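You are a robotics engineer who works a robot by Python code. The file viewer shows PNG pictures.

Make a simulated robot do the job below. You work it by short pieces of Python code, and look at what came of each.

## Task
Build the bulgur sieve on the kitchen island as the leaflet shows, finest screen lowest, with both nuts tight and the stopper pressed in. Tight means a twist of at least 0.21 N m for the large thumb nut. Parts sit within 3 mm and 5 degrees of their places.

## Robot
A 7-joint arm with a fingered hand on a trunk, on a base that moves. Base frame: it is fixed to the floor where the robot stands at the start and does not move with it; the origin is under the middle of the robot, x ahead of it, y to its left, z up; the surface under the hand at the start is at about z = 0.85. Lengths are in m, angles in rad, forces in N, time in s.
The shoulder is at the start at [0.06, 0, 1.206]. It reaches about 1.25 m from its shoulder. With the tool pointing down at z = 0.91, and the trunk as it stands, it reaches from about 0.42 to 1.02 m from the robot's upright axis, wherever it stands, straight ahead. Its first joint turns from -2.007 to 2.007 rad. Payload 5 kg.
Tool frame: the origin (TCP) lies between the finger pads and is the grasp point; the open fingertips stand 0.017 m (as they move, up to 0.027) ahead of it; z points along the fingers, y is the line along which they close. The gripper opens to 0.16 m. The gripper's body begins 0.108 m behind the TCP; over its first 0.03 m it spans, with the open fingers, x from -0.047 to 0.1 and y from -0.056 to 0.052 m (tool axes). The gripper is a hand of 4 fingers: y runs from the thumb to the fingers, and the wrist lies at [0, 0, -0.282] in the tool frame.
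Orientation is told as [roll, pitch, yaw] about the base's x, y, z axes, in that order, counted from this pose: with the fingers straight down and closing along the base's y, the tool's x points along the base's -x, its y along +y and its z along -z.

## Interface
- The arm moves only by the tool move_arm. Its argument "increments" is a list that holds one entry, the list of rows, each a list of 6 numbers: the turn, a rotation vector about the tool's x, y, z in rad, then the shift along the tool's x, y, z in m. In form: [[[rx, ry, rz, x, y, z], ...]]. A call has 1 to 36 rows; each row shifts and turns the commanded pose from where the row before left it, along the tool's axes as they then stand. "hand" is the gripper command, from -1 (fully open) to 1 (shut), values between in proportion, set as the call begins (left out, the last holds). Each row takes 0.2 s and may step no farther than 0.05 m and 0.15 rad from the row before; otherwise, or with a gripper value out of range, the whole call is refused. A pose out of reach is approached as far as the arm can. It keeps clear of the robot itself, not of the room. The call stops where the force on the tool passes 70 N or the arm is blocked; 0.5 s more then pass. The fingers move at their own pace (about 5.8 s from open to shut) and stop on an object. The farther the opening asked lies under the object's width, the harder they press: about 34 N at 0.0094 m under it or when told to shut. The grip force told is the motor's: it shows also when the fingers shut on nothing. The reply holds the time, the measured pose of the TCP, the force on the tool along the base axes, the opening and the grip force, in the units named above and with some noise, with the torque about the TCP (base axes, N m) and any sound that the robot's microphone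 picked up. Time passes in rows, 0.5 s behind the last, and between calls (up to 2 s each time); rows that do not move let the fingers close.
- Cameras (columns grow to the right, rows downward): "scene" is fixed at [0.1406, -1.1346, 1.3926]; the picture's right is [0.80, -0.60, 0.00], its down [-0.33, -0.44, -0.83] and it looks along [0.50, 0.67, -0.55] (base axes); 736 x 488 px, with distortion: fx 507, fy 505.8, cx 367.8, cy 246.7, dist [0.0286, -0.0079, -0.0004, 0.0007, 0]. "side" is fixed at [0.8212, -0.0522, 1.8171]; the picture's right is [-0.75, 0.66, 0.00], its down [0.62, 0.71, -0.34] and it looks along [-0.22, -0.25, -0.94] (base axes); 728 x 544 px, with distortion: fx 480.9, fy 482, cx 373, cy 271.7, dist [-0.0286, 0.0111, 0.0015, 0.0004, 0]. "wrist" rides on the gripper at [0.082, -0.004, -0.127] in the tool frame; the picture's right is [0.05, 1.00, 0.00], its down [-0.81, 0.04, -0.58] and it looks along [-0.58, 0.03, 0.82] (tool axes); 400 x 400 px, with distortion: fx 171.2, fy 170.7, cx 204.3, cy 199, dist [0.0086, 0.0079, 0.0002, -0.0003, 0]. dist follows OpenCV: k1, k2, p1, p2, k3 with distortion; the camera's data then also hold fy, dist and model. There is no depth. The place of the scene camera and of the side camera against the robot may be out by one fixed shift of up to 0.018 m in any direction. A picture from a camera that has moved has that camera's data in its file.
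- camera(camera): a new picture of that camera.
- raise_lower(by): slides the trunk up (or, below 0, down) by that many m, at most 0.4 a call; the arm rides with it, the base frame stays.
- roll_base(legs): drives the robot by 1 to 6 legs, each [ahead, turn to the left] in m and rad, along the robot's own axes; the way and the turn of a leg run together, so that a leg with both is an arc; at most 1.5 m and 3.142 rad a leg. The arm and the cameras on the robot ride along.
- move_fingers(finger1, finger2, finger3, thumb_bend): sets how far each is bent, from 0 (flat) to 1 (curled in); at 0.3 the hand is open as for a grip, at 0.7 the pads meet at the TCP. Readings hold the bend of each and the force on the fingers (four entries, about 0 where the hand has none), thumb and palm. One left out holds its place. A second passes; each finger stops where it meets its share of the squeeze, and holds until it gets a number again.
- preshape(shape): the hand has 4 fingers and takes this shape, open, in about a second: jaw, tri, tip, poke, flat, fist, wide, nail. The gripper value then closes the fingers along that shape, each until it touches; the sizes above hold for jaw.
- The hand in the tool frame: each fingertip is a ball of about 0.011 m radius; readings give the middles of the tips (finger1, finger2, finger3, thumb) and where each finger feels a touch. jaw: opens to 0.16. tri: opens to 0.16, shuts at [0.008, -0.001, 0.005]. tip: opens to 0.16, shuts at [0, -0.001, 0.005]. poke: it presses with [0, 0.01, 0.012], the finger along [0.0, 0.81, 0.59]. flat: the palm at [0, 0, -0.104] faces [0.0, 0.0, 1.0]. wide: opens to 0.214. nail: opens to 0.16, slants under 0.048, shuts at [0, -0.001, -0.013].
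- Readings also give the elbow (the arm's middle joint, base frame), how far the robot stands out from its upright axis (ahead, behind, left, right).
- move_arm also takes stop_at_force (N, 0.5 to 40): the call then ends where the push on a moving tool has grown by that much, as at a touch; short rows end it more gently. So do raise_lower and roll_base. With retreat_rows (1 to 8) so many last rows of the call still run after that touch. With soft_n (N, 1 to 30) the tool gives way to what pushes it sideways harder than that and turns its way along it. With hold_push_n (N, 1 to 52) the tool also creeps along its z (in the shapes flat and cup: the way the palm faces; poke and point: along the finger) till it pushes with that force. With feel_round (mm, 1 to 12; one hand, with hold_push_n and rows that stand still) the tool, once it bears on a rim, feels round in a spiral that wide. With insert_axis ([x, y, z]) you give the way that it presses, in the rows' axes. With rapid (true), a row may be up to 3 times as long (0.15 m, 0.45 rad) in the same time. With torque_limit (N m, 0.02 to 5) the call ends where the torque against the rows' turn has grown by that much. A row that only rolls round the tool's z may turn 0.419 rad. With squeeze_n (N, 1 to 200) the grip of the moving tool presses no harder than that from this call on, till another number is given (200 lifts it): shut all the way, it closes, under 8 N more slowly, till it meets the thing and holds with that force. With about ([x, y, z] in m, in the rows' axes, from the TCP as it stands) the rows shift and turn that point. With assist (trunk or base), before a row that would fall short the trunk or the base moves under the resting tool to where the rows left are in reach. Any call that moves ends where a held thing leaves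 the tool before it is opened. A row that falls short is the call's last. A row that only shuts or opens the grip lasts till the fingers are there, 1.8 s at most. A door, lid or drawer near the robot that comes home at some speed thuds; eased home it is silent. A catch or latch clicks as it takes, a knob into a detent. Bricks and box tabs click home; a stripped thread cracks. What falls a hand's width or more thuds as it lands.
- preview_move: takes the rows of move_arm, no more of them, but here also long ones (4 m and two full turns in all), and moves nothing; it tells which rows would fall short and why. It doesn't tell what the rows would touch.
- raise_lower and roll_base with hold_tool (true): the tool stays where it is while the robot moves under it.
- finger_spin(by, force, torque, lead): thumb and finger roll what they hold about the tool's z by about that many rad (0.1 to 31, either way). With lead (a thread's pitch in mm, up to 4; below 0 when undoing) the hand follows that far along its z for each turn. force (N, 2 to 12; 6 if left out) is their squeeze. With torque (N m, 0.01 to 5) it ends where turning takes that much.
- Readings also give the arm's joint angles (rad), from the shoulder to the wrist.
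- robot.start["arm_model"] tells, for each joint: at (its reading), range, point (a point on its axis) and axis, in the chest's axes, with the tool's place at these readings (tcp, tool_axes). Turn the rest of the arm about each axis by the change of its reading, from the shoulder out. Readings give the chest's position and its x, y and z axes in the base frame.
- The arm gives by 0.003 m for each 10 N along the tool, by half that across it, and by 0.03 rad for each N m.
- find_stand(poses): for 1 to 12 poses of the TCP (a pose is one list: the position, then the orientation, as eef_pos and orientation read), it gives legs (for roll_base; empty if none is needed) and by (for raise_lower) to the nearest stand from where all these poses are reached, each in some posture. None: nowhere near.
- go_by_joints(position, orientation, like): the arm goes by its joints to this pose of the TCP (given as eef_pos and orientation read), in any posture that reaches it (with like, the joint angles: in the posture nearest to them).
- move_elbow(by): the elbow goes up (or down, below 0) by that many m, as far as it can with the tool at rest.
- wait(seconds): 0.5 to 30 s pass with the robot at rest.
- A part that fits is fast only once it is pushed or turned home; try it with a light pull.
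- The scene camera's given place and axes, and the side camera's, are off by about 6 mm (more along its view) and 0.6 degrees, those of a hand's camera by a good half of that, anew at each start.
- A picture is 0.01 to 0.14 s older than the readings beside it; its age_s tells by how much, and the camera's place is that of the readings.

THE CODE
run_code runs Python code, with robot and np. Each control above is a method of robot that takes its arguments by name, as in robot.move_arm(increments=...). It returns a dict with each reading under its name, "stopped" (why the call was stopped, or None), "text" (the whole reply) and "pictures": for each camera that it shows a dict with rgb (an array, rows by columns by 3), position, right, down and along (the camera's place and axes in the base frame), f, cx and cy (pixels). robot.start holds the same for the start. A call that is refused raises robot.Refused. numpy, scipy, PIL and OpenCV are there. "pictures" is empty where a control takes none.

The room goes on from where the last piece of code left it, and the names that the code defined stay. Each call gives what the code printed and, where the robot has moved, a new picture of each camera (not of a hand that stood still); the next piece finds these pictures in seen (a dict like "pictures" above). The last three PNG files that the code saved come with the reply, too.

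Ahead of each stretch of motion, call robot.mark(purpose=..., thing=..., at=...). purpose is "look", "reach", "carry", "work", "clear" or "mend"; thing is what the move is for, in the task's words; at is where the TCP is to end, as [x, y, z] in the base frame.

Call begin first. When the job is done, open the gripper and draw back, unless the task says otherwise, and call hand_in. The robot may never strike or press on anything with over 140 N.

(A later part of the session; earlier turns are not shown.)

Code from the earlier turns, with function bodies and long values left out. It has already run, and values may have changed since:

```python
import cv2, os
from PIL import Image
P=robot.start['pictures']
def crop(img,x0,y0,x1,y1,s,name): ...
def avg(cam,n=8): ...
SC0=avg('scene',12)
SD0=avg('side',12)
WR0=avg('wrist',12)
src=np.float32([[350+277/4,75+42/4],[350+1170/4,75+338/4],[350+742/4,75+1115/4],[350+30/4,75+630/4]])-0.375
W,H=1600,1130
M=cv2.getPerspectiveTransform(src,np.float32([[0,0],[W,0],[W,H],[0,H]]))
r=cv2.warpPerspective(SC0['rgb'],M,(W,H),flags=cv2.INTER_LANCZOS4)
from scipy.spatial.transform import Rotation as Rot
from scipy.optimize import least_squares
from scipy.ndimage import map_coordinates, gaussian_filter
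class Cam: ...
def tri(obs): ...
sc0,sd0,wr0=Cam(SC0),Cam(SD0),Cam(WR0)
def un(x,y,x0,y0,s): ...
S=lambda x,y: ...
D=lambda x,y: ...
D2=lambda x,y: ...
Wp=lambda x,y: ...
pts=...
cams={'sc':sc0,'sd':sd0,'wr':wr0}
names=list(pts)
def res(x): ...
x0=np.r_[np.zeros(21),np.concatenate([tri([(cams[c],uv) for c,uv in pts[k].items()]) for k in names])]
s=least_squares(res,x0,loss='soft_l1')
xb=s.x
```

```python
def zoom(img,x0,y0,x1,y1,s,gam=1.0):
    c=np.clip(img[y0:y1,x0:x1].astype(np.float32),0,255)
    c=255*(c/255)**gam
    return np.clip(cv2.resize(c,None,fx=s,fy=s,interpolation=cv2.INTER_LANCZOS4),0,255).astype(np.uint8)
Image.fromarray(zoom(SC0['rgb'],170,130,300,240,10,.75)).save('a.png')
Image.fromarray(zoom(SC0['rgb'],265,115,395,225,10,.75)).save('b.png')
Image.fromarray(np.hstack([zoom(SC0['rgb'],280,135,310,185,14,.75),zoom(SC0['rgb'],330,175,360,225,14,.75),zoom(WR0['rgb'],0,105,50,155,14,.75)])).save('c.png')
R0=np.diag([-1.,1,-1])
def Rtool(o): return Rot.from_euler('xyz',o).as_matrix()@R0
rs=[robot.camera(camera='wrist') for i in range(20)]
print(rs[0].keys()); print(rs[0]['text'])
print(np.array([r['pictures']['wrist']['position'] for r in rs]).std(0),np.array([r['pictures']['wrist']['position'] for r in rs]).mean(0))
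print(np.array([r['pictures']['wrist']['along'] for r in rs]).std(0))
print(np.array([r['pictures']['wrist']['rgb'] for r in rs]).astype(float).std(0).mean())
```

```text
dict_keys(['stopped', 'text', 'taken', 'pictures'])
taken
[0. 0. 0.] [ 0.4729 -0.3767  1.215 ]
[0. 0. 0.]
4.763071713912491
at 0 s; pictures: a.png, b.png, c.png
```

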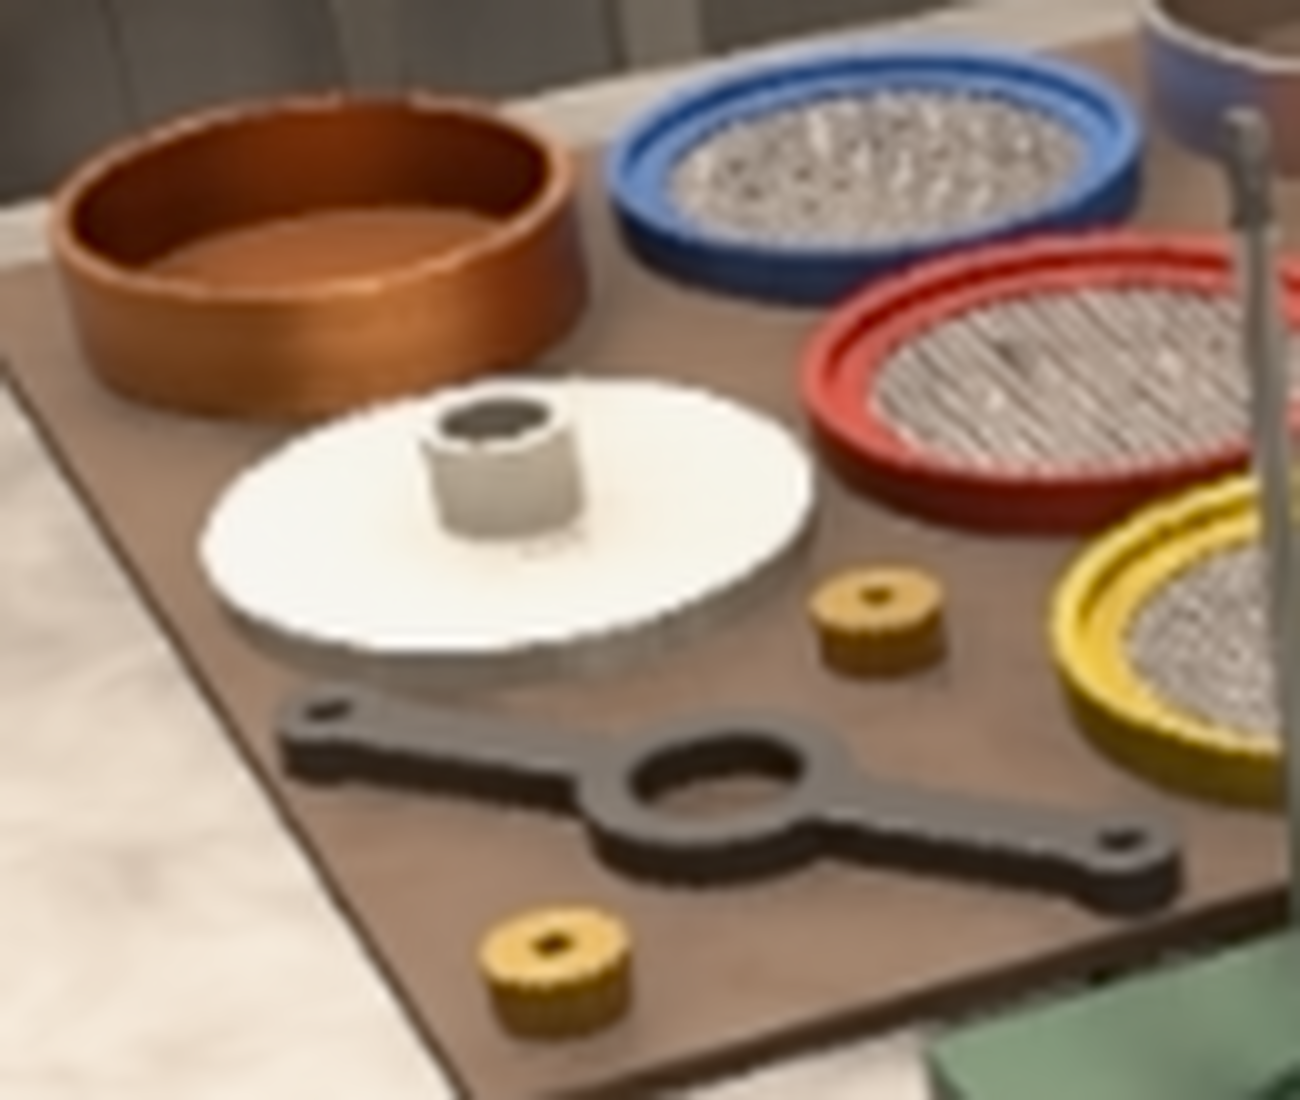

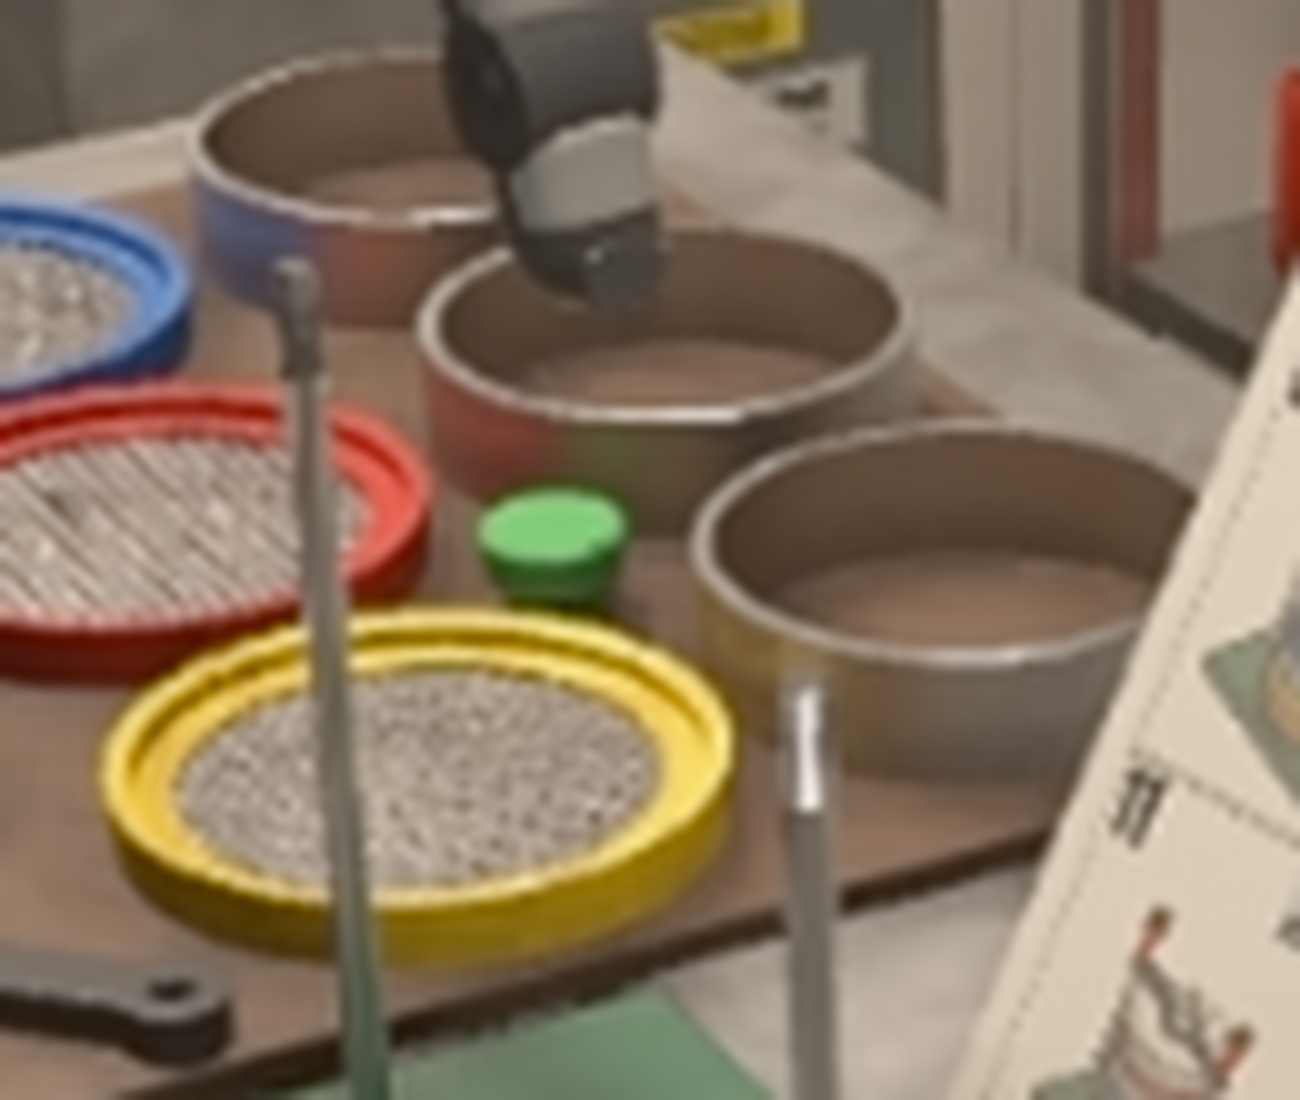

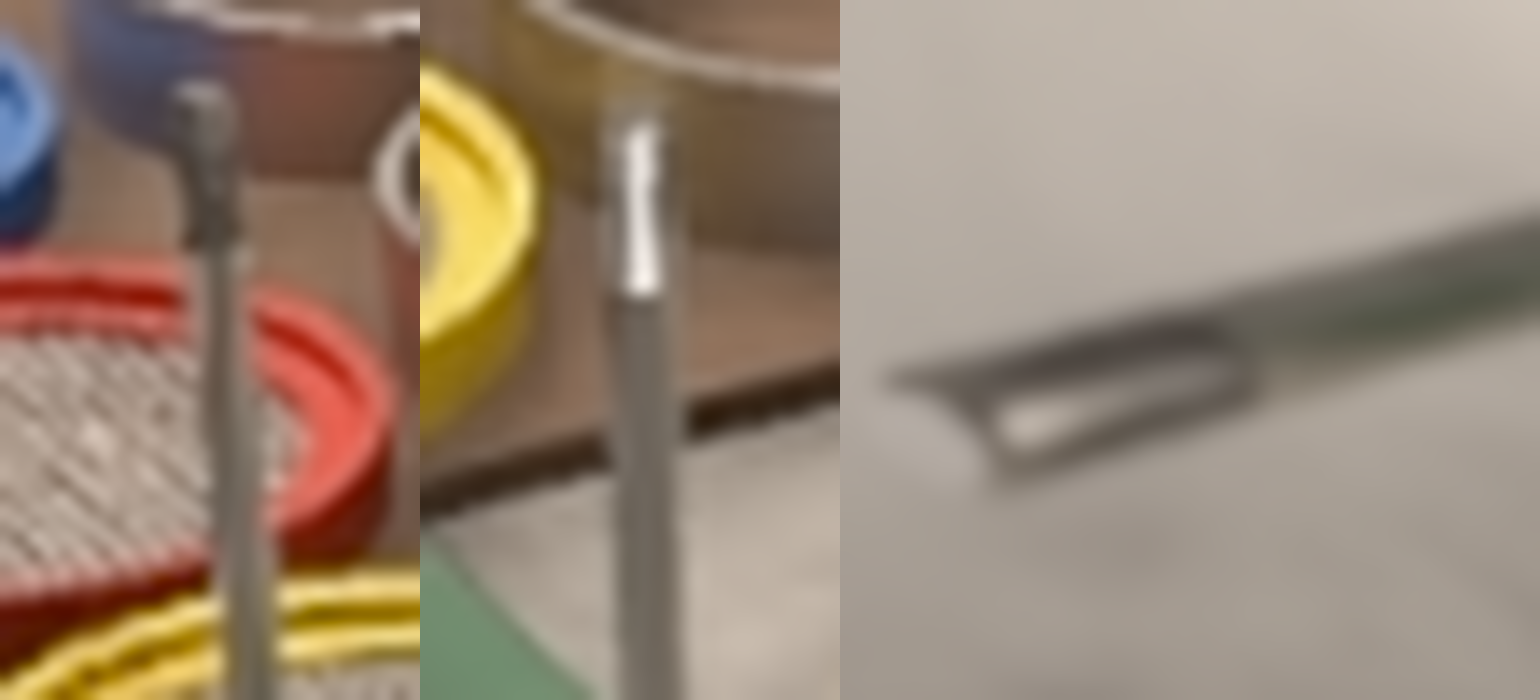

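```python
scA=sc0.adj(xb[0:6]+np.r_[xb[18:21],0,0,0]); sdA=sd0.adj(xb[6:12]+np.r_[xb[18:21],0,0,0]); wrA=wr0.adj(xb[12:18])
Pm={}
def setc(n,uv,z): X=sdA.onz(uv,z)[0]; Pm[n+'x']=X[0]; Pm[n+'y']=X[1]
zm=.856
for n,uv,h in [('yel',D(398,310),.018),('red',D(554,521),.018),('blu',D(716,749),.018),('r1',D(195,443),.036),('r2',D(342,666),.036),('r3',D(502,911),.036),('pan',D(929,591),.038),('lid',D(751,382),.013),('nA',D(619,75),.016),('nB',D(583,306),.016),('bar',D(604,188),.012),('stp',D(372,483),.023)]: setc(n,uv,zm+h)
Pm.update(zm=zm,scr_r=.0705,scr_h=.018,mesh_r=.055,mesh_h=.011,ring_r=.063,ring_h=.036,pan_r=.065,pan_h=.038,lid_r=.0705,lid_h=.012,neck_ri=.012,neck_r=.017,neck_h=.036,nut_r=.015,nut_h=.015,stp_r=.017,stp_h=.023,
 bar_a=np.arctan2(-.1505+.3011,.4385-.5457),bar_L=.0922,bar_h=.012,bar_ro=.028,bar_ri=.019,bar_re=.012,bar_w=.008,
 bx=.5384,by=-.4663,ba=np.arctan2(.1832,.02),bz=.866,bL=.115,bW=.074,rodL=.0922,rodz=1.045,br_r=.068,br_h=.004)
for i in range(21): Pm['c%d'%i]=xb[i]
prior={}
for i,sg in enumerate([.005]*3+[.008]*3+[.005]*3+[.008]*3+[.003]*3+[.005]*3+[.008]*3): prior['c%d'%i]=(0,sg)
for i in range(12,18): Pm['c%d'%i]=0.
IM={}
def addim(name,kind,d):
    IM[name]=dict(kind=kind,cam=Cam(d),feats=[],pts=[],mask=None)
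    if kind=='wr':
        for j in range(6): Pm[name+'_e%d'%j]=0.; prior[name+'_e%d'%j]=(0,.0004 if j<3 else .001)
def getcam(name,P=None):
    P=P or Pm; I=IM[name]; return corr(I['cam'],I['kind'],P,name)
def corr(c,kind,P=None,name=None):
    P=P or Pm; x=np.array([P['c%d'%i] for i in range(21)])
    if kind=='sc': return c.adj(x[0:6]+np.r_[x[18:21],0,0,0])
    if kind=='sd': return c.adj(x[6:12]+np.r_[x[18:21],0,0,0])
    e=np.array([P[name+'_e%d'%j] for j in range(6)]) if name else np.zeros(6)
    return c.adj(np.r_[c.R@x[12:15],c.R@x[15:18]]+e)
Pm['c12'],Pm['c13'],Pm['c14']=wr0.R.T@xb[12:15]; Pm['c15'],Pm['c16'],Pm['c17']=wr0.R.T@xb[15:18]
_cc={}
def ev(e,P):
    if not isinstance(e,str): return e
    if e not in _cc: _cc[e]=compile(e,'','eval')
    return eval(_cc[e],{'cos':np.cos,'sin':np.sin},P)
def circ(x,y,z,r,a0=0):
    def f(P,t):
        R=ev(r,P); t=t+ev(a0,P); return np.c_[ev(x,P)+R*np.cos(t),ev(y,P)+R*np.sin(t),np.full(len(t),ev(z,P))]
    return f
def C(n,z,r,a0=0): return circ(n+'x',n+'y',z,r,a0)
def lline(n,a,p,q):
    def f(P,t):
        A=np.array([ev(e,P) for e in p]);B=np.array([ev(e,P) for e in q]); L=A+np.outer(t,B-A); an=ev(a,P)
        return np.c_[P[n+'x']+L[:,0]*np.cos(an)-L[:,1]*np.sin(an),P[n+'y']+L[:,0]*np.sin(an)+L[:,1]*np.cos(an),L[:,2]]
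    return f
def addf(im,name,f,t,mode='edge',sig=.3,bias=.25):
    IM[im]['feats']=[q for q in IM[im]['feats'] if q['name']!=name]+[dict(name=name,f=f,t=np.array(t),mode=mode,sig=sig,bias=bias)]
def arc(im,f,side='all',n=60,lim=0.):
    t=np.linspace(0,2*np.pi,n,endpoint=False)
    if side=='all': return t
    X=f(Pm,t); c=X.mean(0); nn=X-c; nn/=np.linalg.norm(nn,axis=1)[:,None]; v=getcam(im).p-X; v/=np.linalg.norm(v,axis=1)[:,None]; d=(nn*v).sum(1)
    return t[d<lim] if side=='far' else t[d>lim]
def extract(im,w=2.0):
    I=IM[im]; c=getcam(im); img=c.img
    s=np.arange(-w-1,w+1.001,.1)
    for F in I['feats']:
        t=F['t']
        if len(t)==0: F['ok']=np.zeros(0,bool); continue
        u=c.proj(F['f'](Pm,t)); d=c.proj(F['f'](Pm,t+1e-3))-u; d/=np.linalg.norm(d,axis=1)[:,None]; n=np.c_[d[:,1],-d[:,0]]
        q=u[:,None,None,:]+s[None,:,None,None]*n[:,None,None,:]+np.array([-.7,0,.7])[None,None,:,None]*d[:,None,None,:]
        pr=np.stack([map_coordinates(img[...,k],[q[...,1],q[...,0]],order=3,mode='nearest').mean(2) for k in range(3)],-1)
        if F['mode']=='edge': g=np.linalg.norm(pr[:,15:-5]-pr[:,5:-15],axis=2)
        elif F['mode']=='chroma':
            ch=pr-pr.mean(2,keepdims=True); g=np.linalg.norm(ch[:,15:-5]-ch[:,5:-15],axis=2)
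        else:
            l=pr.mean(2); g=(2*l[:,10:-10]-l[:,20:]-l[:,:-20])*(1 if F['mode']=='ridge' else -1)
            if F['mode']=='blob': g=gaussian_filter(l,(0,9),mode='nearest')[:,10:-10]; g=g-g.min(1,keepdims=True)
        g=gaussian_filter(g,(0,2.5),mode='nearest'); j=g.argmax(1); ss=s[10:-10]
        ok=(j>0)&(j<len(ss)-1)&(g.max(1)>6)&(u[:,0]>3)&(u[:,1]>3)&(u[:,0]<img.shape[1]-4)&(u[:,1]<img.shape[0]-4)&(((F['f'](Pm,t)-c.p)@c.R[:,2])>.03)
        if I['mask'] is not None:
            ui=np.clip(np.round(u).astype(int),0,[img.shape[1]-1,img.shape[0]-1]); ok&=~I['mask'][ui[:,1],ui[:,0]]
        F['uv']=u+ss[j][:,None]*n; F['n']=n; F['ok']=ok
def imres(im,P,raw=False):
    I=IM[im]; c=getcam(im,P); r=[]
    for F in I['feats']:
        ok=F['ok']
        if ok.sum()<3: continue
        e=((c.proj(F['f'](P,F['t'][ok]))-F['uv'][ok])*F['n'][ok]).sum(1)
        if raw: r.append((F['name'],len(e),round(float(np.median(e)),2),round(float(1.48*np.median(abs(e-np.median(e)))),2))); continue
        w=F.get('w'); w=np.ones(len(e)) if w is None or len(w)!=len(e) else w
        sg=F['sig']*max(1,np.sqrt(len(e)/12))
        b=(w*w*e).sum()/sg**2/((w*w).sum()/sg**2+1/F['bias']**2)
        F['e']=e-b
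        r.append(w*(e-b)/sg); r.append([b/F['bias']])
    for f,uv,sg in I['pts']:
        e=c.proj(f(P,np.zeros(1)))[0]-uv
        r.append(('pt',np.round(e,2)) if raw else e/sg)
    return r if raw else (np.concatenate(r) if r else np.zeros(0))
def solve(keys=None,ims=None,it=4):
    ims=ims or list(IM); keys=keys or list(Pm)
    for _ in range(it):
        for im in ims:
            imres(im,Pm)
            for F in IM[im]['feats']:
                if F['ok'].sum()>=3: F['w']=1/np.sqrt(1+(F['e']/(1.2*F['sig']))**2)
        base={im:imres(im,Pm) for im in ims}; r0=np.concatenate([base[im] for im in ims]); J=np.zeros((len(r0),len(keys)))
        for j,k in enumerate(keys):
            P=dict(Pm); P[k]+=1e-6
            J[:,j]=(np.concatenate([base[im] if ('_e' in k and k[:-3] in IM and k[:-3]!=im) else imres(im,P) for im in ims])-r0)/1e-6
        pw=np.array([1/prior[k][1] if k in prior else 1/.02 for k in keys]); pr=np.array([(Pm[k]-prior[k][0]) if k in prior else 0 for k in keys])
        Hs=J.T@J+np.diag(pw**2); dx=-np.linalg.solve(Hs,J.T@r0+pw**2*pr)
        for k,d in zip(keys,dx): Pm[k]+=d
    global SG; SG=dict(zip(keys,np.sqrt(np.diag(np.linalg.inv(Hs)))))
    return (r0**2).sum(),len(r0)
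def show(im,box,s,name=None,gam=.8,extra=()):
    c=getcam(im) if isinstance(im,str) else im; x0,y0,x1,y1=box; o=np.ascontiguousarray(zoom(c.img,x0,y0,x1,y1,s,gam)); T=lambda u:np.round(((u-[x0,y0]+.5)*s-.5)).astype(int)
    if isinstance(im,str):
      for F in IM[im]['feats']:
        if len(F['t'])==0: continue
        for p in T(c.proj(F['f'](Pm,F['t']))): cv2.circle(o,tuple(map(int,p)),1,(0,255,255),-1)
        if 'uv' in F:
            for p in T(F['uv'][F['ok']]): cv2.circle(o,tuple(map(int,p)),1,(255,0,255),-1)
    for X in extra:
        X=np.atleast_2d(X); X=X[((X-c.p)@c.R[:,2])>.02]
        if len(X):
          for p in T(np.clip(c.proj(X),-1e4,1e4)): cv2.circle(o,tuple(map(int,p)),1,(0,255,255),-1)
    if name: Image.fromarray(o).save(name)
    return o
def std_feats(im,parts):
    kind=IM[im]['kind']
    def A(name,f,side='all',n=60,lim=0.,**k): addf(im,name,f,arc(im,f,side,n,lim),**k)
    for n in parts:
        if n in('yel','red','blu'):
            A(n+'T',C(n,'zm+scr_h','scr_r'),'far',lim=.03)
            A(n+'B',C(n,'zm','scr_r'),'near',lim=.4,sig=.5)
            A(n+'Tn',C(n,'zm+scr_h','scr_r'),'near',lim=.4,sig=.4,bias=.4)
            A(n+'M',C(n,'zm+mesh_h','mesh_r'),mode='chroma',sig=.6)
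        if n in('r1','r2','r3'): A(n+'T',C(n,'zm+ring_h','ring_r'),mode='blob',sig=.3 if kind=='sd' else .4)
        if n=='pan':
            A('panT',C(n,'zm+pan_h','pan_r'),'far',lim=.03,sig=.4); A('panB',C(n,'zm','pan_r'),'near',lim=.3,sig=.5)
        if n=='lid':
            A('lidT',C(n,'zm+lid_h','lid_r'),bias=.5); A('neckI',C(n,'zm+neck_h','neck_ri'),n=20,bias=.5)
        if n in('nA','nB'):
            A(n+'T',C(n,'zm+nut_h','nut_r'),n=24); A(n+'B',C(n,'zm','nut_r'),'near',n=24,lim=.45,sig=.5)
        if n=='stp': A('stpT',C(n,'zm+stp_h','stp_r'),n=24)
        if n=='bar':
            f=C('bar','zm+bar_h','bar_ro','bar_a'); t=arc(im,f,'all',40); addf(im,'barO',f,t[abs(np.sin(t))>.45],sig=.4)
            A('barI',C('bar','zm+bar_h','bar_ri'),n=30,sig=.4)
        if n=='base':
            cp=getcam(im).p
            for j,(p,q) in enumerate([(('bL','bW'),('-bL','bW')),(('-bL','bW'),('-bL','-bW')),(('-bL','-bW'),('bL','-bW')),(('bL','-bW'),('bL','bW'))]):
                f=lline('b','ba',p+('bz',),q+('bz',)); m=f(Pm,np.array([.5]))[0]; nn=m-[Pm['bx'],Pm['by'],Pm['bz']]; v=cp-m
                d=nn@v/np.linalg.norm(nn)/np.linalg.norm(v)
                if d<0.02 or d>.5: addf(im,'be%d'%j,f,np.linspace(.05,.95,24))
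allp=['yel','red','blu','r1','r2','r3','pan','lid','nA','nB','stp','bar','base']
def polymask(im,polys):
    m=np.zeros(IM[im]['cam'].img.shape[:2],np.uint8)
    for p in polys: cv2.fillPoly(m,[np.int32(p)],1)
    IM[im]['mask']=m>0
addim('sc0','sc',SC0);addim('sd0','sd',SD0);addim('w0','wr',WR0)
polymask('sc0',[[(310,100),(333,100),(333,147),(312,147)],[(417,84),(355,228),(450,290),(500,100)],[(291,139),(298,139),(306,230),(298,230)]])
polymask('sd0',[[(320,130),(335,168),(350,168),(362,210),(385,238),(425,215),(410,100)]])
handpoly=[[(0,360),(52,325),(55,225),(72,178),(103,166),(123,178),(125,230),(157,322),(215,303),(270,310),(283,208),(296,180),(306,152),(325,144),(365,158),(370,172),(400,190),(400,400),(0,400)]]
polymask('w0',handpoly)
for im in IM: std_feats(im,allp)
rodp=lambda sgn,z: lline('b','ba',(sgn+'rodL',0,z),(sgn+'rodL',0,z))
barp=lambda sgn: lline('bar','bar_a',(sgn+'bar_L',0,'zm+bar_h'),(sgn+'bar_L',0,'zm+bar_h'))
for im,c in [('sc0','sc'),('sd0','sd'),('w0','wr')]:
    IM[im]['pts']=[(rodp('+','bz'),pts['rod1b'][c],.5),(rodp('-','bz'),pts['rod2b'][c],.5),(barp('-'),pts['barH1'][c],.4),(barp('+'),pts['barH2'][c],.4)]
IM['sc0']['pts']+=[(rodp('+','rodz'),un(203,97,280,135,14),.4),(rodp('-','rodz'),un(640-420,108,330,175,14),.5)]
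IM['sd0']['pts']+=[(rodp('-','rodz'),pts['rod2t']['sd'],1)]
IM['w0']['pts']+=[(rodp('-','rodz'),un(935-840,437,0,105,14),1)]
for w in (2,1.5,1.2):
    for im in IM: extract(im,w)
    print(solve())
def pp(keys=None): print('  '.join('%s=%.4f(%.1f)'%(k,Pm[k],SG.get(k,0)*1e3) for k in (keys or Pm) if '_e' not in k or keys))
pp()
for im in IM: print(im,imres(im,Pm,True))
show('sc0',(165,110,400,315),6,'a.png');show('sd0',(275,150,570,520),4,'b.png');show('w0',(0,0,400,260),4,'c.png');
```

```text
(np.float64(212.46665839240137), 1872)
(np.float64(172.8288853191591), 2011)
(np.float64(158.1851587598063), 2025)
yelx=0.6364(2.7)  yely=-0.2512(2.7)  redx=0.6516(2.8)  redy=-0.1010(2.9)  blux=0.6688(3.0)  bluy=0.0454(3.3)  r1x=0.7756(2.9)  r1y=-0.2645(2.8)  r2x=0.7930(3.1)  r2y=-0.1178(3.0)  r3x=0.8103(3.2)  r3y=0.0289(3.4)  panx=0.5295(3.0)  pany=0.0680(3.4)  lidx=0.5101(2.7)  lidy=-0.0842(2.9)  nAx=0.4352(2.6)  nAy=-0.2736(2.6)  nBx=0.5533(2.7)  nBy=-0.1806(2.7)  barx=0.4923(2.6)  bary=-0.2268(2.7)  stpx=0.7154(2.9)  stpy=-0.1829(2.8)  zm=0.8580(3.4)  scr_r=0.0686(0.4)  scr_h=0.0150(0.5)  mesh_r=0.0540(0.4)  mesh_h=0.0089(0.5)  ring_r=0.0600(0.4)  ring_h=0.0316(0.5)  pan_r=0.0686(0.7)  pan_h=0.0249(1.0)  lid_r=0.0676(0.6)  lid_h=0.0100(0.4)  neck_ri=0.0128(0.4)  neck_r=0.0170(20.0)  neck_h=0.0326(0.4)  nut_r=0.0139(0.2)  nut_h=0.0131(0.4)  stp_r=0.0163(0.4)  stp_h=0.0204(0.5)  bar_a=2.1900(4.9)  bar_L=0.0928(0.6)  bar_h=0.0106(0.4)  bar_ro=0.0280(0.3)  bar_ri=0.0186(0.3)  bar_re=0.0120(20.0)  bar_w=0.0080(20.0)  bx=0.5384(2.6)  by=-0.4676(2.7)  ba=1.4591(3.3)  bz=0.8676(3.4)  bL=0.1150(0.6)  bW=0.0747(0.5)  rodL=0.0921(0.6)  rodz=1.0482(3.0)  br_r=0.0680(20.0)  br_h=0.0040(20.0)  c0=0.0008(4.2)  c1=0.0013(4.5)  c2=0.0002(3.5)  c3=-0.0068(1.1)  c4=0.0103(1.3)  c5=-0.0087(3.1)  c6=-0.0001(4.2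)  c7=0.0034(4.3)  c8=0.0001(3.7)  c9=-0.0014(2.6)  c10=-0.0005(3.4)  c11=0.0032(3.1)  c12=-0.0017(2.5)  c13=-0.0003(2.6)  c14=-0.0001(2.7)  c15=-0.0018(2.2)  c16=-0.0015(2.5)  c17=-0.0020(2.8)  c18=0.0018(4.2)  c19=0.0120(4.2)  c20=0.0008(4.4)
sc0 [('yelT', 30, 0.16, 0.15), ('yelB', 16, 0.17, 0.15), ('yelTn', 17, 0.0, 0.04), ('yelM', 53, -0.34, 0.16), ('redT', 24, 0.2, 0.24), ('redB', 16, 0.04, 0.42), ('redTn', 17, -0.09, 0.14), ('redM', 39, -0.34, 0.14), ('bluT', 15, -0.85, 0.43), ('bluB', 20, -0.02, 0.18), ('bluTn', 21, -0.18, 0.1), ('bluM', 48, -0.35, 0.12), ('r1T', 37, 0.12, 0.3), ('r2T', 33, -0.08, 0.18), ('r3T', 29, 0.21, 0.12), ('panT', 23, 0.04, 0.53), ('panB', 14, -0.31, 0.54), ('lidT', 59, 0.09, 0.15), ('neckI', 18, -0.36, 0.05), ('nAT', 24, -0.11, 0.15), ('nAB', 8, 0.29, 0.07), ('nBT', 24, -0.01, 0.13), ('nBB', 8, 0.1, 0.07), ('stpT', 24, 0.3, 0.16), ('barO', 23, 0.01, 0.14), ('barI', 30, -0.2, 0.15), ('be1', 24, 0.29, 0.15), ('be2', 22, -0.01, 0.15), ('be3', 19, 0.29, 0.15), ('pt', array([0.14, 0.26])), ('pt', array([-0.03,  0.59])), ('pt', array([ 0.19, -0.1 ])), ('pt', array([-0.31,  0.12])), ('pt', array([-0.14, -0.14])), ('pt', array([-0.44,  0.09]))]
sd0 [('yelT', 35, 0.07, 0.14), ('yelM', 60, 0.06, 0.12), ('redT', 41, -0.02, 0.11), ('redM', 60, -0.01, 0.16), ('bluT', 41, -0.08, 0.07), ('bluM', 60, 0.2, 0.16), ('r1T', 60, -0.02, 0.05), ('r2T', 60, -0.0, 0.02), ('r3T', 60, -0.01, 0.12), ('panT', 23, 0.11, 0.24), ('lidT', 60, 0.1, 0.14), ('neckI', 20, -0.22, 0.01), ('nAT', 24, -0.1, 0.07), ('nBT', 24, -0.01, 0.07), ('stpT', 24, -0.14, 0.09), ('barO', 30, -0.06, 0.15), ('barI', 30, 0.36, 0.39), ('be1', 18, -0.09, 0.14), ('pt', array([-0.1 , -0.29])), ('pt', array([-0.04, -0.18])), ('pt', array([-0.14,  0.22])), ('pt', array([0.16, 0.04])), ('pt', array([-0.29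,  0.16]))]
w0 [('yelT', 38, 0.25, 0.14), ('yelM', 60, 0.14, 0.4), ('redB', 4, -0.22, 0.01), ('redTn', 5, 0.38, 0.16), ('bluB', 5, -0.2, 0.01), ('bluTn', 6, 0.52, 0.08), ('bluM', 7, 0.07, 0.16), ('r1T', 42, -0.14, 0.36), ('r2T', 10, 0.0, 0.6), ('lidT', 42, 0.21, 0.12), ('neckI', 20, -0.25, 0.11), ('nAT', 24, 0.18, 0.22), ('nBT', 24, 0.25, 0.09), ('stpT', 19, 0.39, 0.3), ('barO', 30, 0.12, 0.29), ('barI', 30, -0.0, 0.29), ('be0', 24, 0.1, 0.08), ('be1', 24, -0.1, 0.15), ('be2', 23, -0.09, 0.15), ('be3', 24, -0.2, 0.14), ('pt', array([0.16, 0.36])), ('pt', array([ 0.23, -0.27])), ('pt', array([-0.17, -0.1 ])), ('pt', array([-0.3 ,  0.27])), ('pt', array([ 0.13, -0.57]))]
at 0 s; pictures: a.png, b.png, c.png
```

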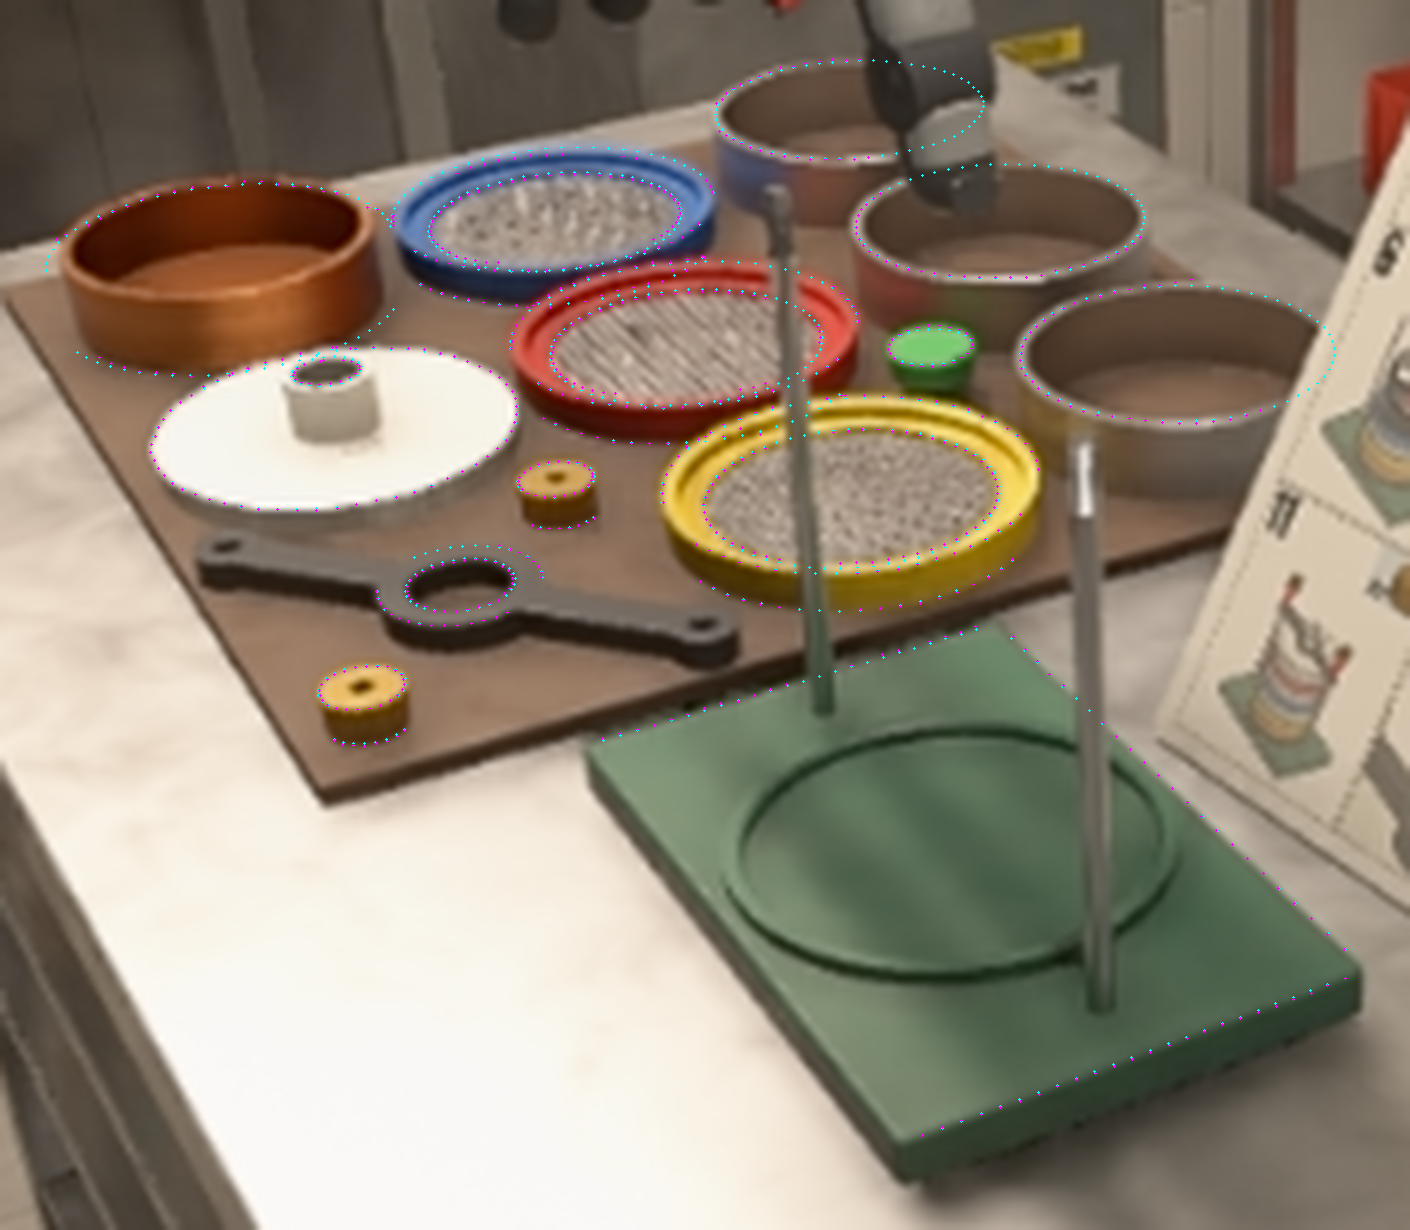

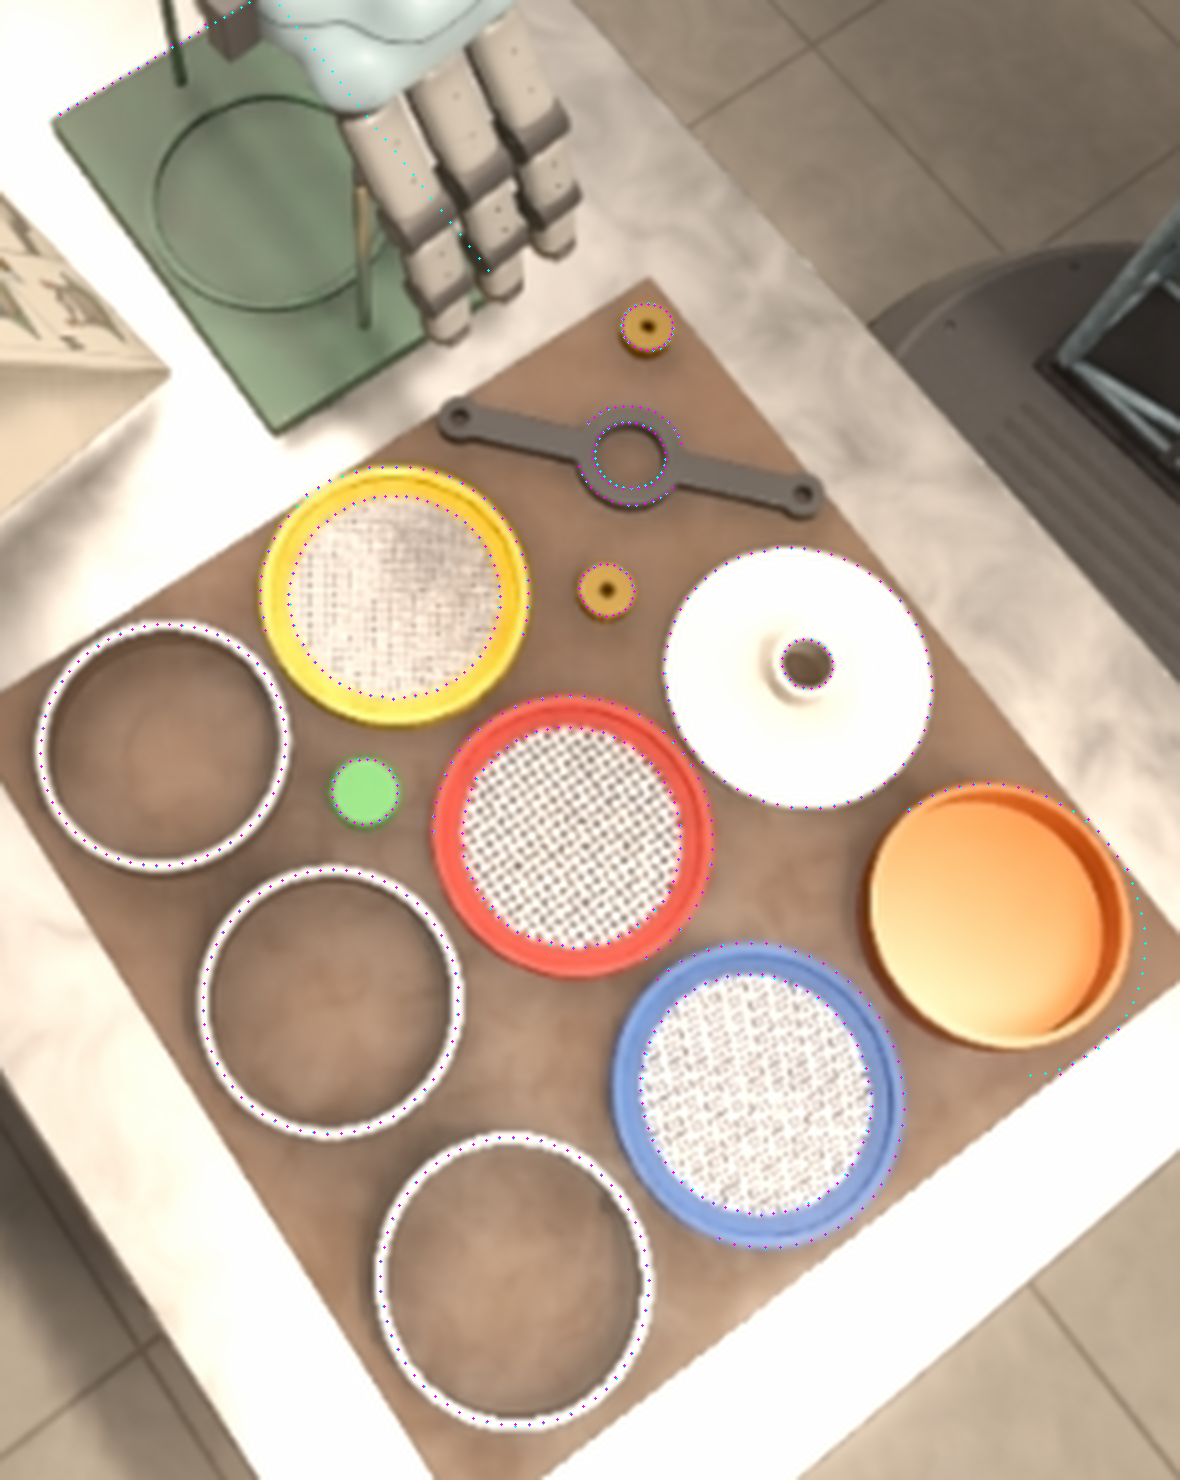

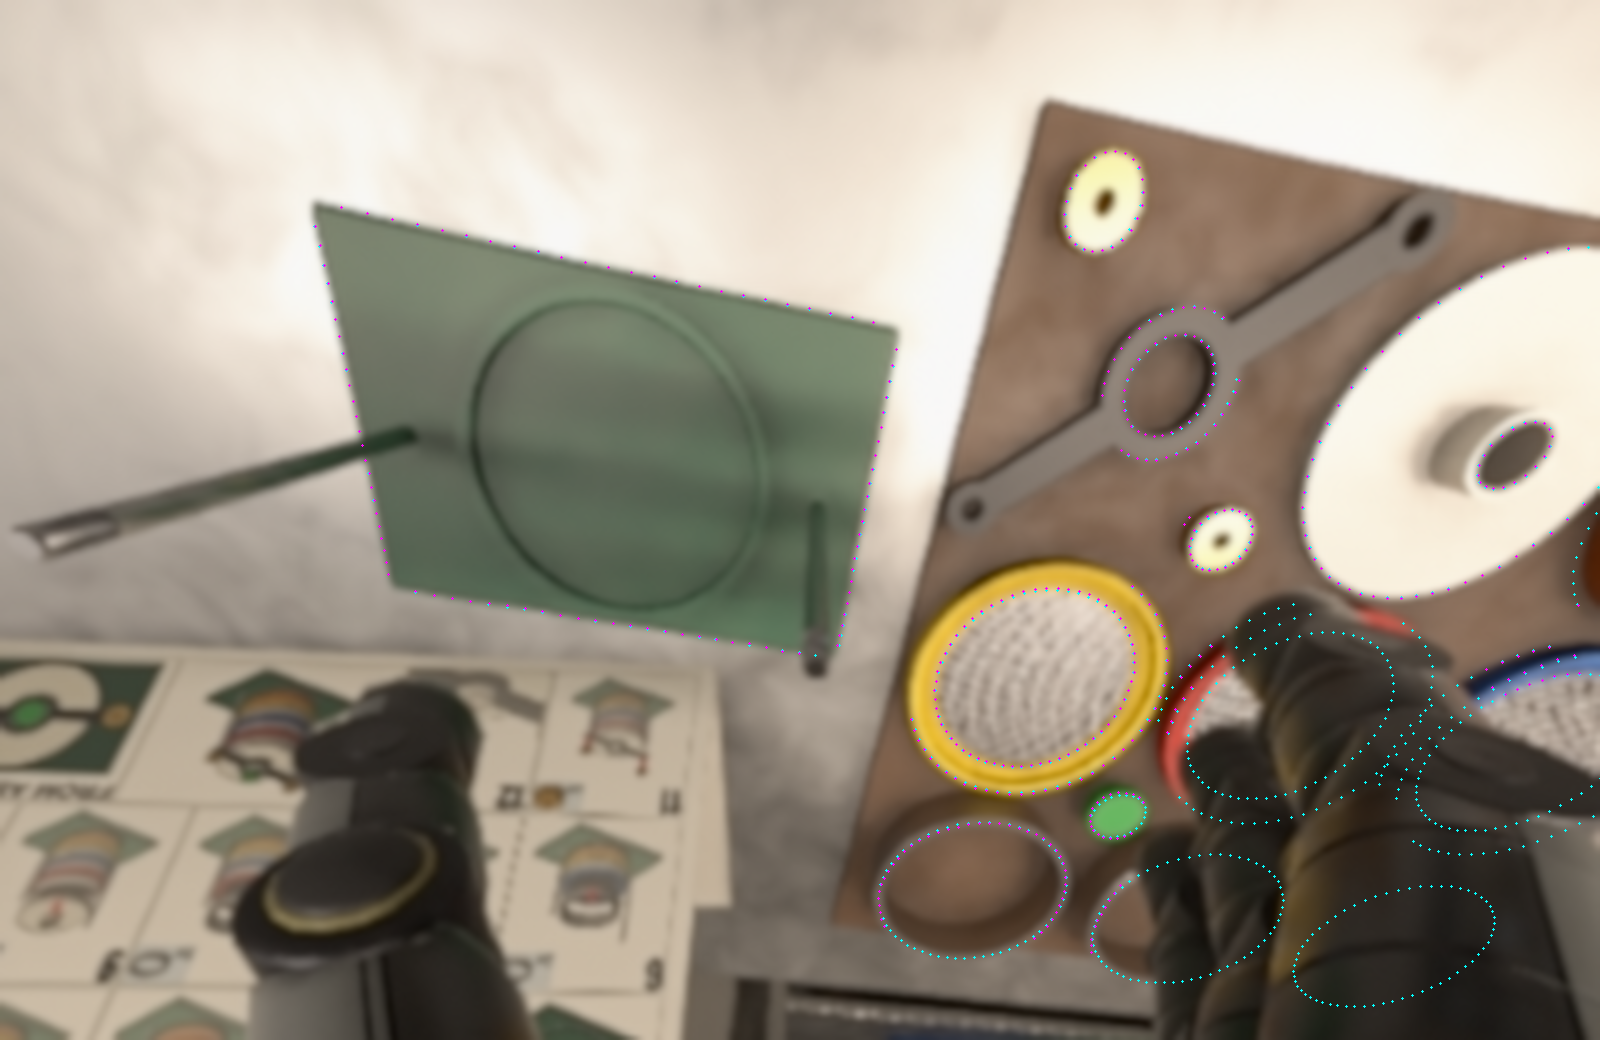

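```python
X=tri([(getcam('sd0'),D(929,591)),(getcam('sc0'),un(315,196,170,130,10))]); print(X)
Pm.update(panx=X[0],pany=X[1],pan_h=X[2]-Pm['zm'],pan_r=.0625,pan_ri=.0578,br_ri=.0645,br_r=.069)
std_feats('w0',['pan'])
for im in('sc0','sd0'):
    std_feats(im,['pan']); f=C('pan','zm+pan_h','pan_ri'); addf(im,'panI',f,arc(im,f,'far',60,-.15),sig=.4)
f=C('pan','zm+pan_h','pan_r'); addf('sd0','panT',f,arc('sd0',f))
def basering(im):
    f=C('b','bz+br_h/2','br_ri'); addf(im,'brI',f,arc(im,f,'far',60,-.2),mode='valley')
    f=C('b','bz+br_h/2','br_r'); addf(im,'brO',f,arc(im,f,'near',60,.2),mode='valley')
for im in IM: basering(im)
prior['br_h']=(.004,.001)
for w in (2,1.5,1.2):
    for im in IM: extract(im,w)
    print(solve(it=3))
pp()
Image.fromarray(np.hstack([show('sc0',(165,130,245,190),9),show('sd0',(485,343,565,415),8)[:540]])).save('a.png')
# leaflet corners
L=[tri([(getcam('sc0'),a),(getcam('sd0'),b)]) for a,b in [(src[0],(226,235)),(src[1],(95,83)),(src[3],(317,243))]]
print(L)
# top view
def topview(c,z,x0=.33,x1=.93,y0=-.7,y1=.22,s=1500):
    ys=np.arange(y1,y0,-1/s); xs=np.arange(x1,x0,-1/s); Y,Xg=np.meshgrid(ys,xs); u=c.proj(np.c_[Xg.ravel(),Y.ravel(),np.full(Y.size,z)]).astype(np.float32)
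    return np.clip(cv2.remap(c.img,u[:,0].reshape(Y.shape),u[:,1].reshape(Y.shape),cv2.INTER_CUBIC),0,255).astype(np.uint8)
Image.fromarray(topview(getcam('sd0'),.87)).save('b.png')
xy=lambda n:np.array([Pm[n+'x'],Pm[n+'y']])
RAD=dict(yel=.0686,red=.0686,blu=.0686,r1=.0625,r2=.0625,r3=.0625,pan=.0625,lid=.0686,nA=.014,nB=.014,stp=.0165)
def clear(p,present):
    d=[(np.linalg.norm(p-xy(n))-RAD[n],n) for n in present if n in RAD]
    if 'bar' in present:
        a=np.array([np.cos(Pm['bar_a']),np.sin(Pm['bar_a'])]); q=p-xy('bar'); t=np.clip(q@a,-.093,.093)
        d+=[(np.linalg.norm(q-t*a)-.012,'bar'),(np.linalg.norm(q)-.028,'bar')]
    a=np.array([np.cos(Pm['ba']),np.sin(Pm['ba'])]); q=p-xy('b'); l=np.abs([q@a,q@[-a[1],a[0]]])-[.115,.075]
    d.append((np.linalg.norm(np.maximum(l,0)),'base'))
    return min(d)
def scan(n,present,op,xs=(.03,0,-.03)):
    out=[]
    for yaw in range(-180,180,5):
        Rt=Rtool([0,0,np.radians(yaw)]); tips=[[0,-op/2-.013]]+[[x,op/2+.011] for x in xs]
        c=min(clear(xy(n)+Rt[:2,:2]@t,[p for p in present if p!=n]) for t in tips)
        if c[0]-.011>.002: out.append('%d:%d'%(yaw,round((c[0]-.011)*1e3)))
    print(n,' '.join(out))
pres=list(allp)
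for n in ['pan','yel','r1','blu','r2','red','r3']:
    scan(n,pres,2*RAD[n]+.014); pres.remove(n)
```

```text
[0.528  0.0638 0.8893]
(np.float64(204.98250374274988), 2247)
(np.float64(179.0840517264112), 2213)
(np.float64(167.8253960976415), 2242)
yelx=0.6362(2.7)  yely=-0.2512(2.7)  redx=0.6515(2.8)  redy=-0.1011(2.9)  blux=0.6686(3.0)  bluy=0.0452(3.3)  r1x=0.7753(2.9)  r1y=-0.2645(2.8)  r2x=0.7927(3.0)  r2y=-0.1179(3.0)  r3x=0.8100(3.2)  r3y=0.0287(3.3)  panx=0.5270(2.9)  pany=0.0621(3.3)  lidx=0.5100(2.7)  lidy=-0.0843(2.9)  nAx=0.4351(2.6)  nAy=-0.2737(2.6)  nBx=0.5532(2.7)  nBy=-0.1807(2.7)  barx=0.4922(2.6)  bary=-0.2268(2.7)  stpx=0.7152(2.8)  stpy=-0.1829(2.8)  zm=0.8581(3.4)  scr_r=0.0686(0.4)  scr_h=0.0151(0.4)  mesh_r=0.0540(0.4)  mesh_h=0.0090(0.5)  ring_r=0.0599(0.4)  ring_h=0.0317(0.5)  pan_r=0.0618(0.5)  pan_h=0.0313(0.7)  lid_r=0.0675(0.6)  lid_h=0.0101(0.4)  neck_ri=0.0128(0.4)  neck_r=0.0170(20.0)  neck_h=0.0327(0.4)  nut_r=0.0139(0.2)  nut_h=0.0132(0.4)  stp_r=0.0163(0.4)  stp_h=0.0204(0.5)  bar_a=2.1899(4.9)  bar_L=0.0928(0.6)  bar_h=0.0107(0.4)  bar_ro=0.0280(0.3)  bar_ri=0.0186(0.3)  bar_re=0.0120(20.0)  bar_w=0.0080(20.0)  bx=0.5382(2.6)  by=-0.4677(2.7)  ba=1.4591(3.3)  bz=0.8681(3.4)  bL=0.1148(0.6)  bW=0.0745(0.5)  rodL=0.0920(0.6)  rodz=1.0482(3.0)  br_r=0.0683(0.6)  br_h=0.0054(0.8)  c0=0.0008(4.1)  c1=0.0014(4.5)  c2=0.0002(3.5)  c3=-0.0064(1.0)  c4=0.0105(1.3)  c5=-0.0089(3.1)  c6=-0.0001(4.2)  c7=0.0034(4.3)  c8=-0.0001(3.7)  c9=-0.0019(2.4)  c10=-0.0003(3.2)  c11=0.0032(3.1)  c12=-0.0017(2.5)  c13=-0.0003(2.6)  c14=-0.0001(2.7)  c15=-0.0016(2.2)  c16=-0.0013(2.4)  c17=-0.0020(2.8)  c18=0.0018(4.2)  c19=0.0123(4.1)  c20=0.0005(4.3)  pan_ri=0.0582(0.6)  br_ri=0.0636(0.5)
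[array([ 0.7913, -0.4294,  1.1139]), array([ 0.7988, -0.8479,  1.1115]), array([ 0.6421, -0.4304,  0.8506])]
pan -45:3 -40:10 -35:5 20:3 25:9 30:15 35:22 40:20 45:13 50:7 115:5 120:9 125:2
yel -155:8 -150:11 -145:3
r1 -165:4 -160:5 -125:8 -120:14 -115:21 -110:29 -105:36 -100:43 -95:50 -90:57 -85:52 -80:44 -75:37 -70:29 -65:22 -60:15 -55:9 -50:3 75:6 80:13 85:20 90:28 95:35 100:43 105:50 110:57 115:52 120:45 125:38 130:31 135:24 140:17 145:11 150:5
blu -45:8 -40:8 25:6 30:13 35:21 40:25 45:18 50:10 55:3 115:8 120:8
r2 -165:4 -160:9 -155:15 -150:22 -145:27 -140:20 -135:13 -130:6 -65:3
red -180:7 -65:2 -60:9 -55:14 -50:13 -45:14 -40:18 -35:23 -30:29 -25:36 -20:43 -15:46 -10:51 -5:44 0:37 5:29 10:21 15:13 20:6 135:2 140:10 145:10 150:10 155:12 160:16 165:22 170:23 175:15
r3 -180:119 -175:120 -170:122 -165:125 -160:130 -155:134 -150:140 -145:146 -140:152 -135:159 -130:166 -125:174 -120:181 -115:189 -110:184 -105:178 -100:174 -95:169 -90:165 -85:163 -80:160 -75:159 -70:157 -65:150 -60:144 -55:139 -50:134 -45:130 -40:127 -35:124 -30:123 -25:122 -20:122 -15:123 -10:126 -5:129 0:133 5:137 10:142 15:148 20:154 25:161 30:168 35:175 40:182 45:187 50:181 55:176 60:170 65:166 70:162 75:159 80:157 85:156 90:155 95:148 100:142 105:136 110:131 115:127 120:123 125:121 130:119 135:118 140:119 145:120 150:123 155:124 160:124 165:121 170:119 175:119
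at 0 s; pictures: a.png, b.png
```

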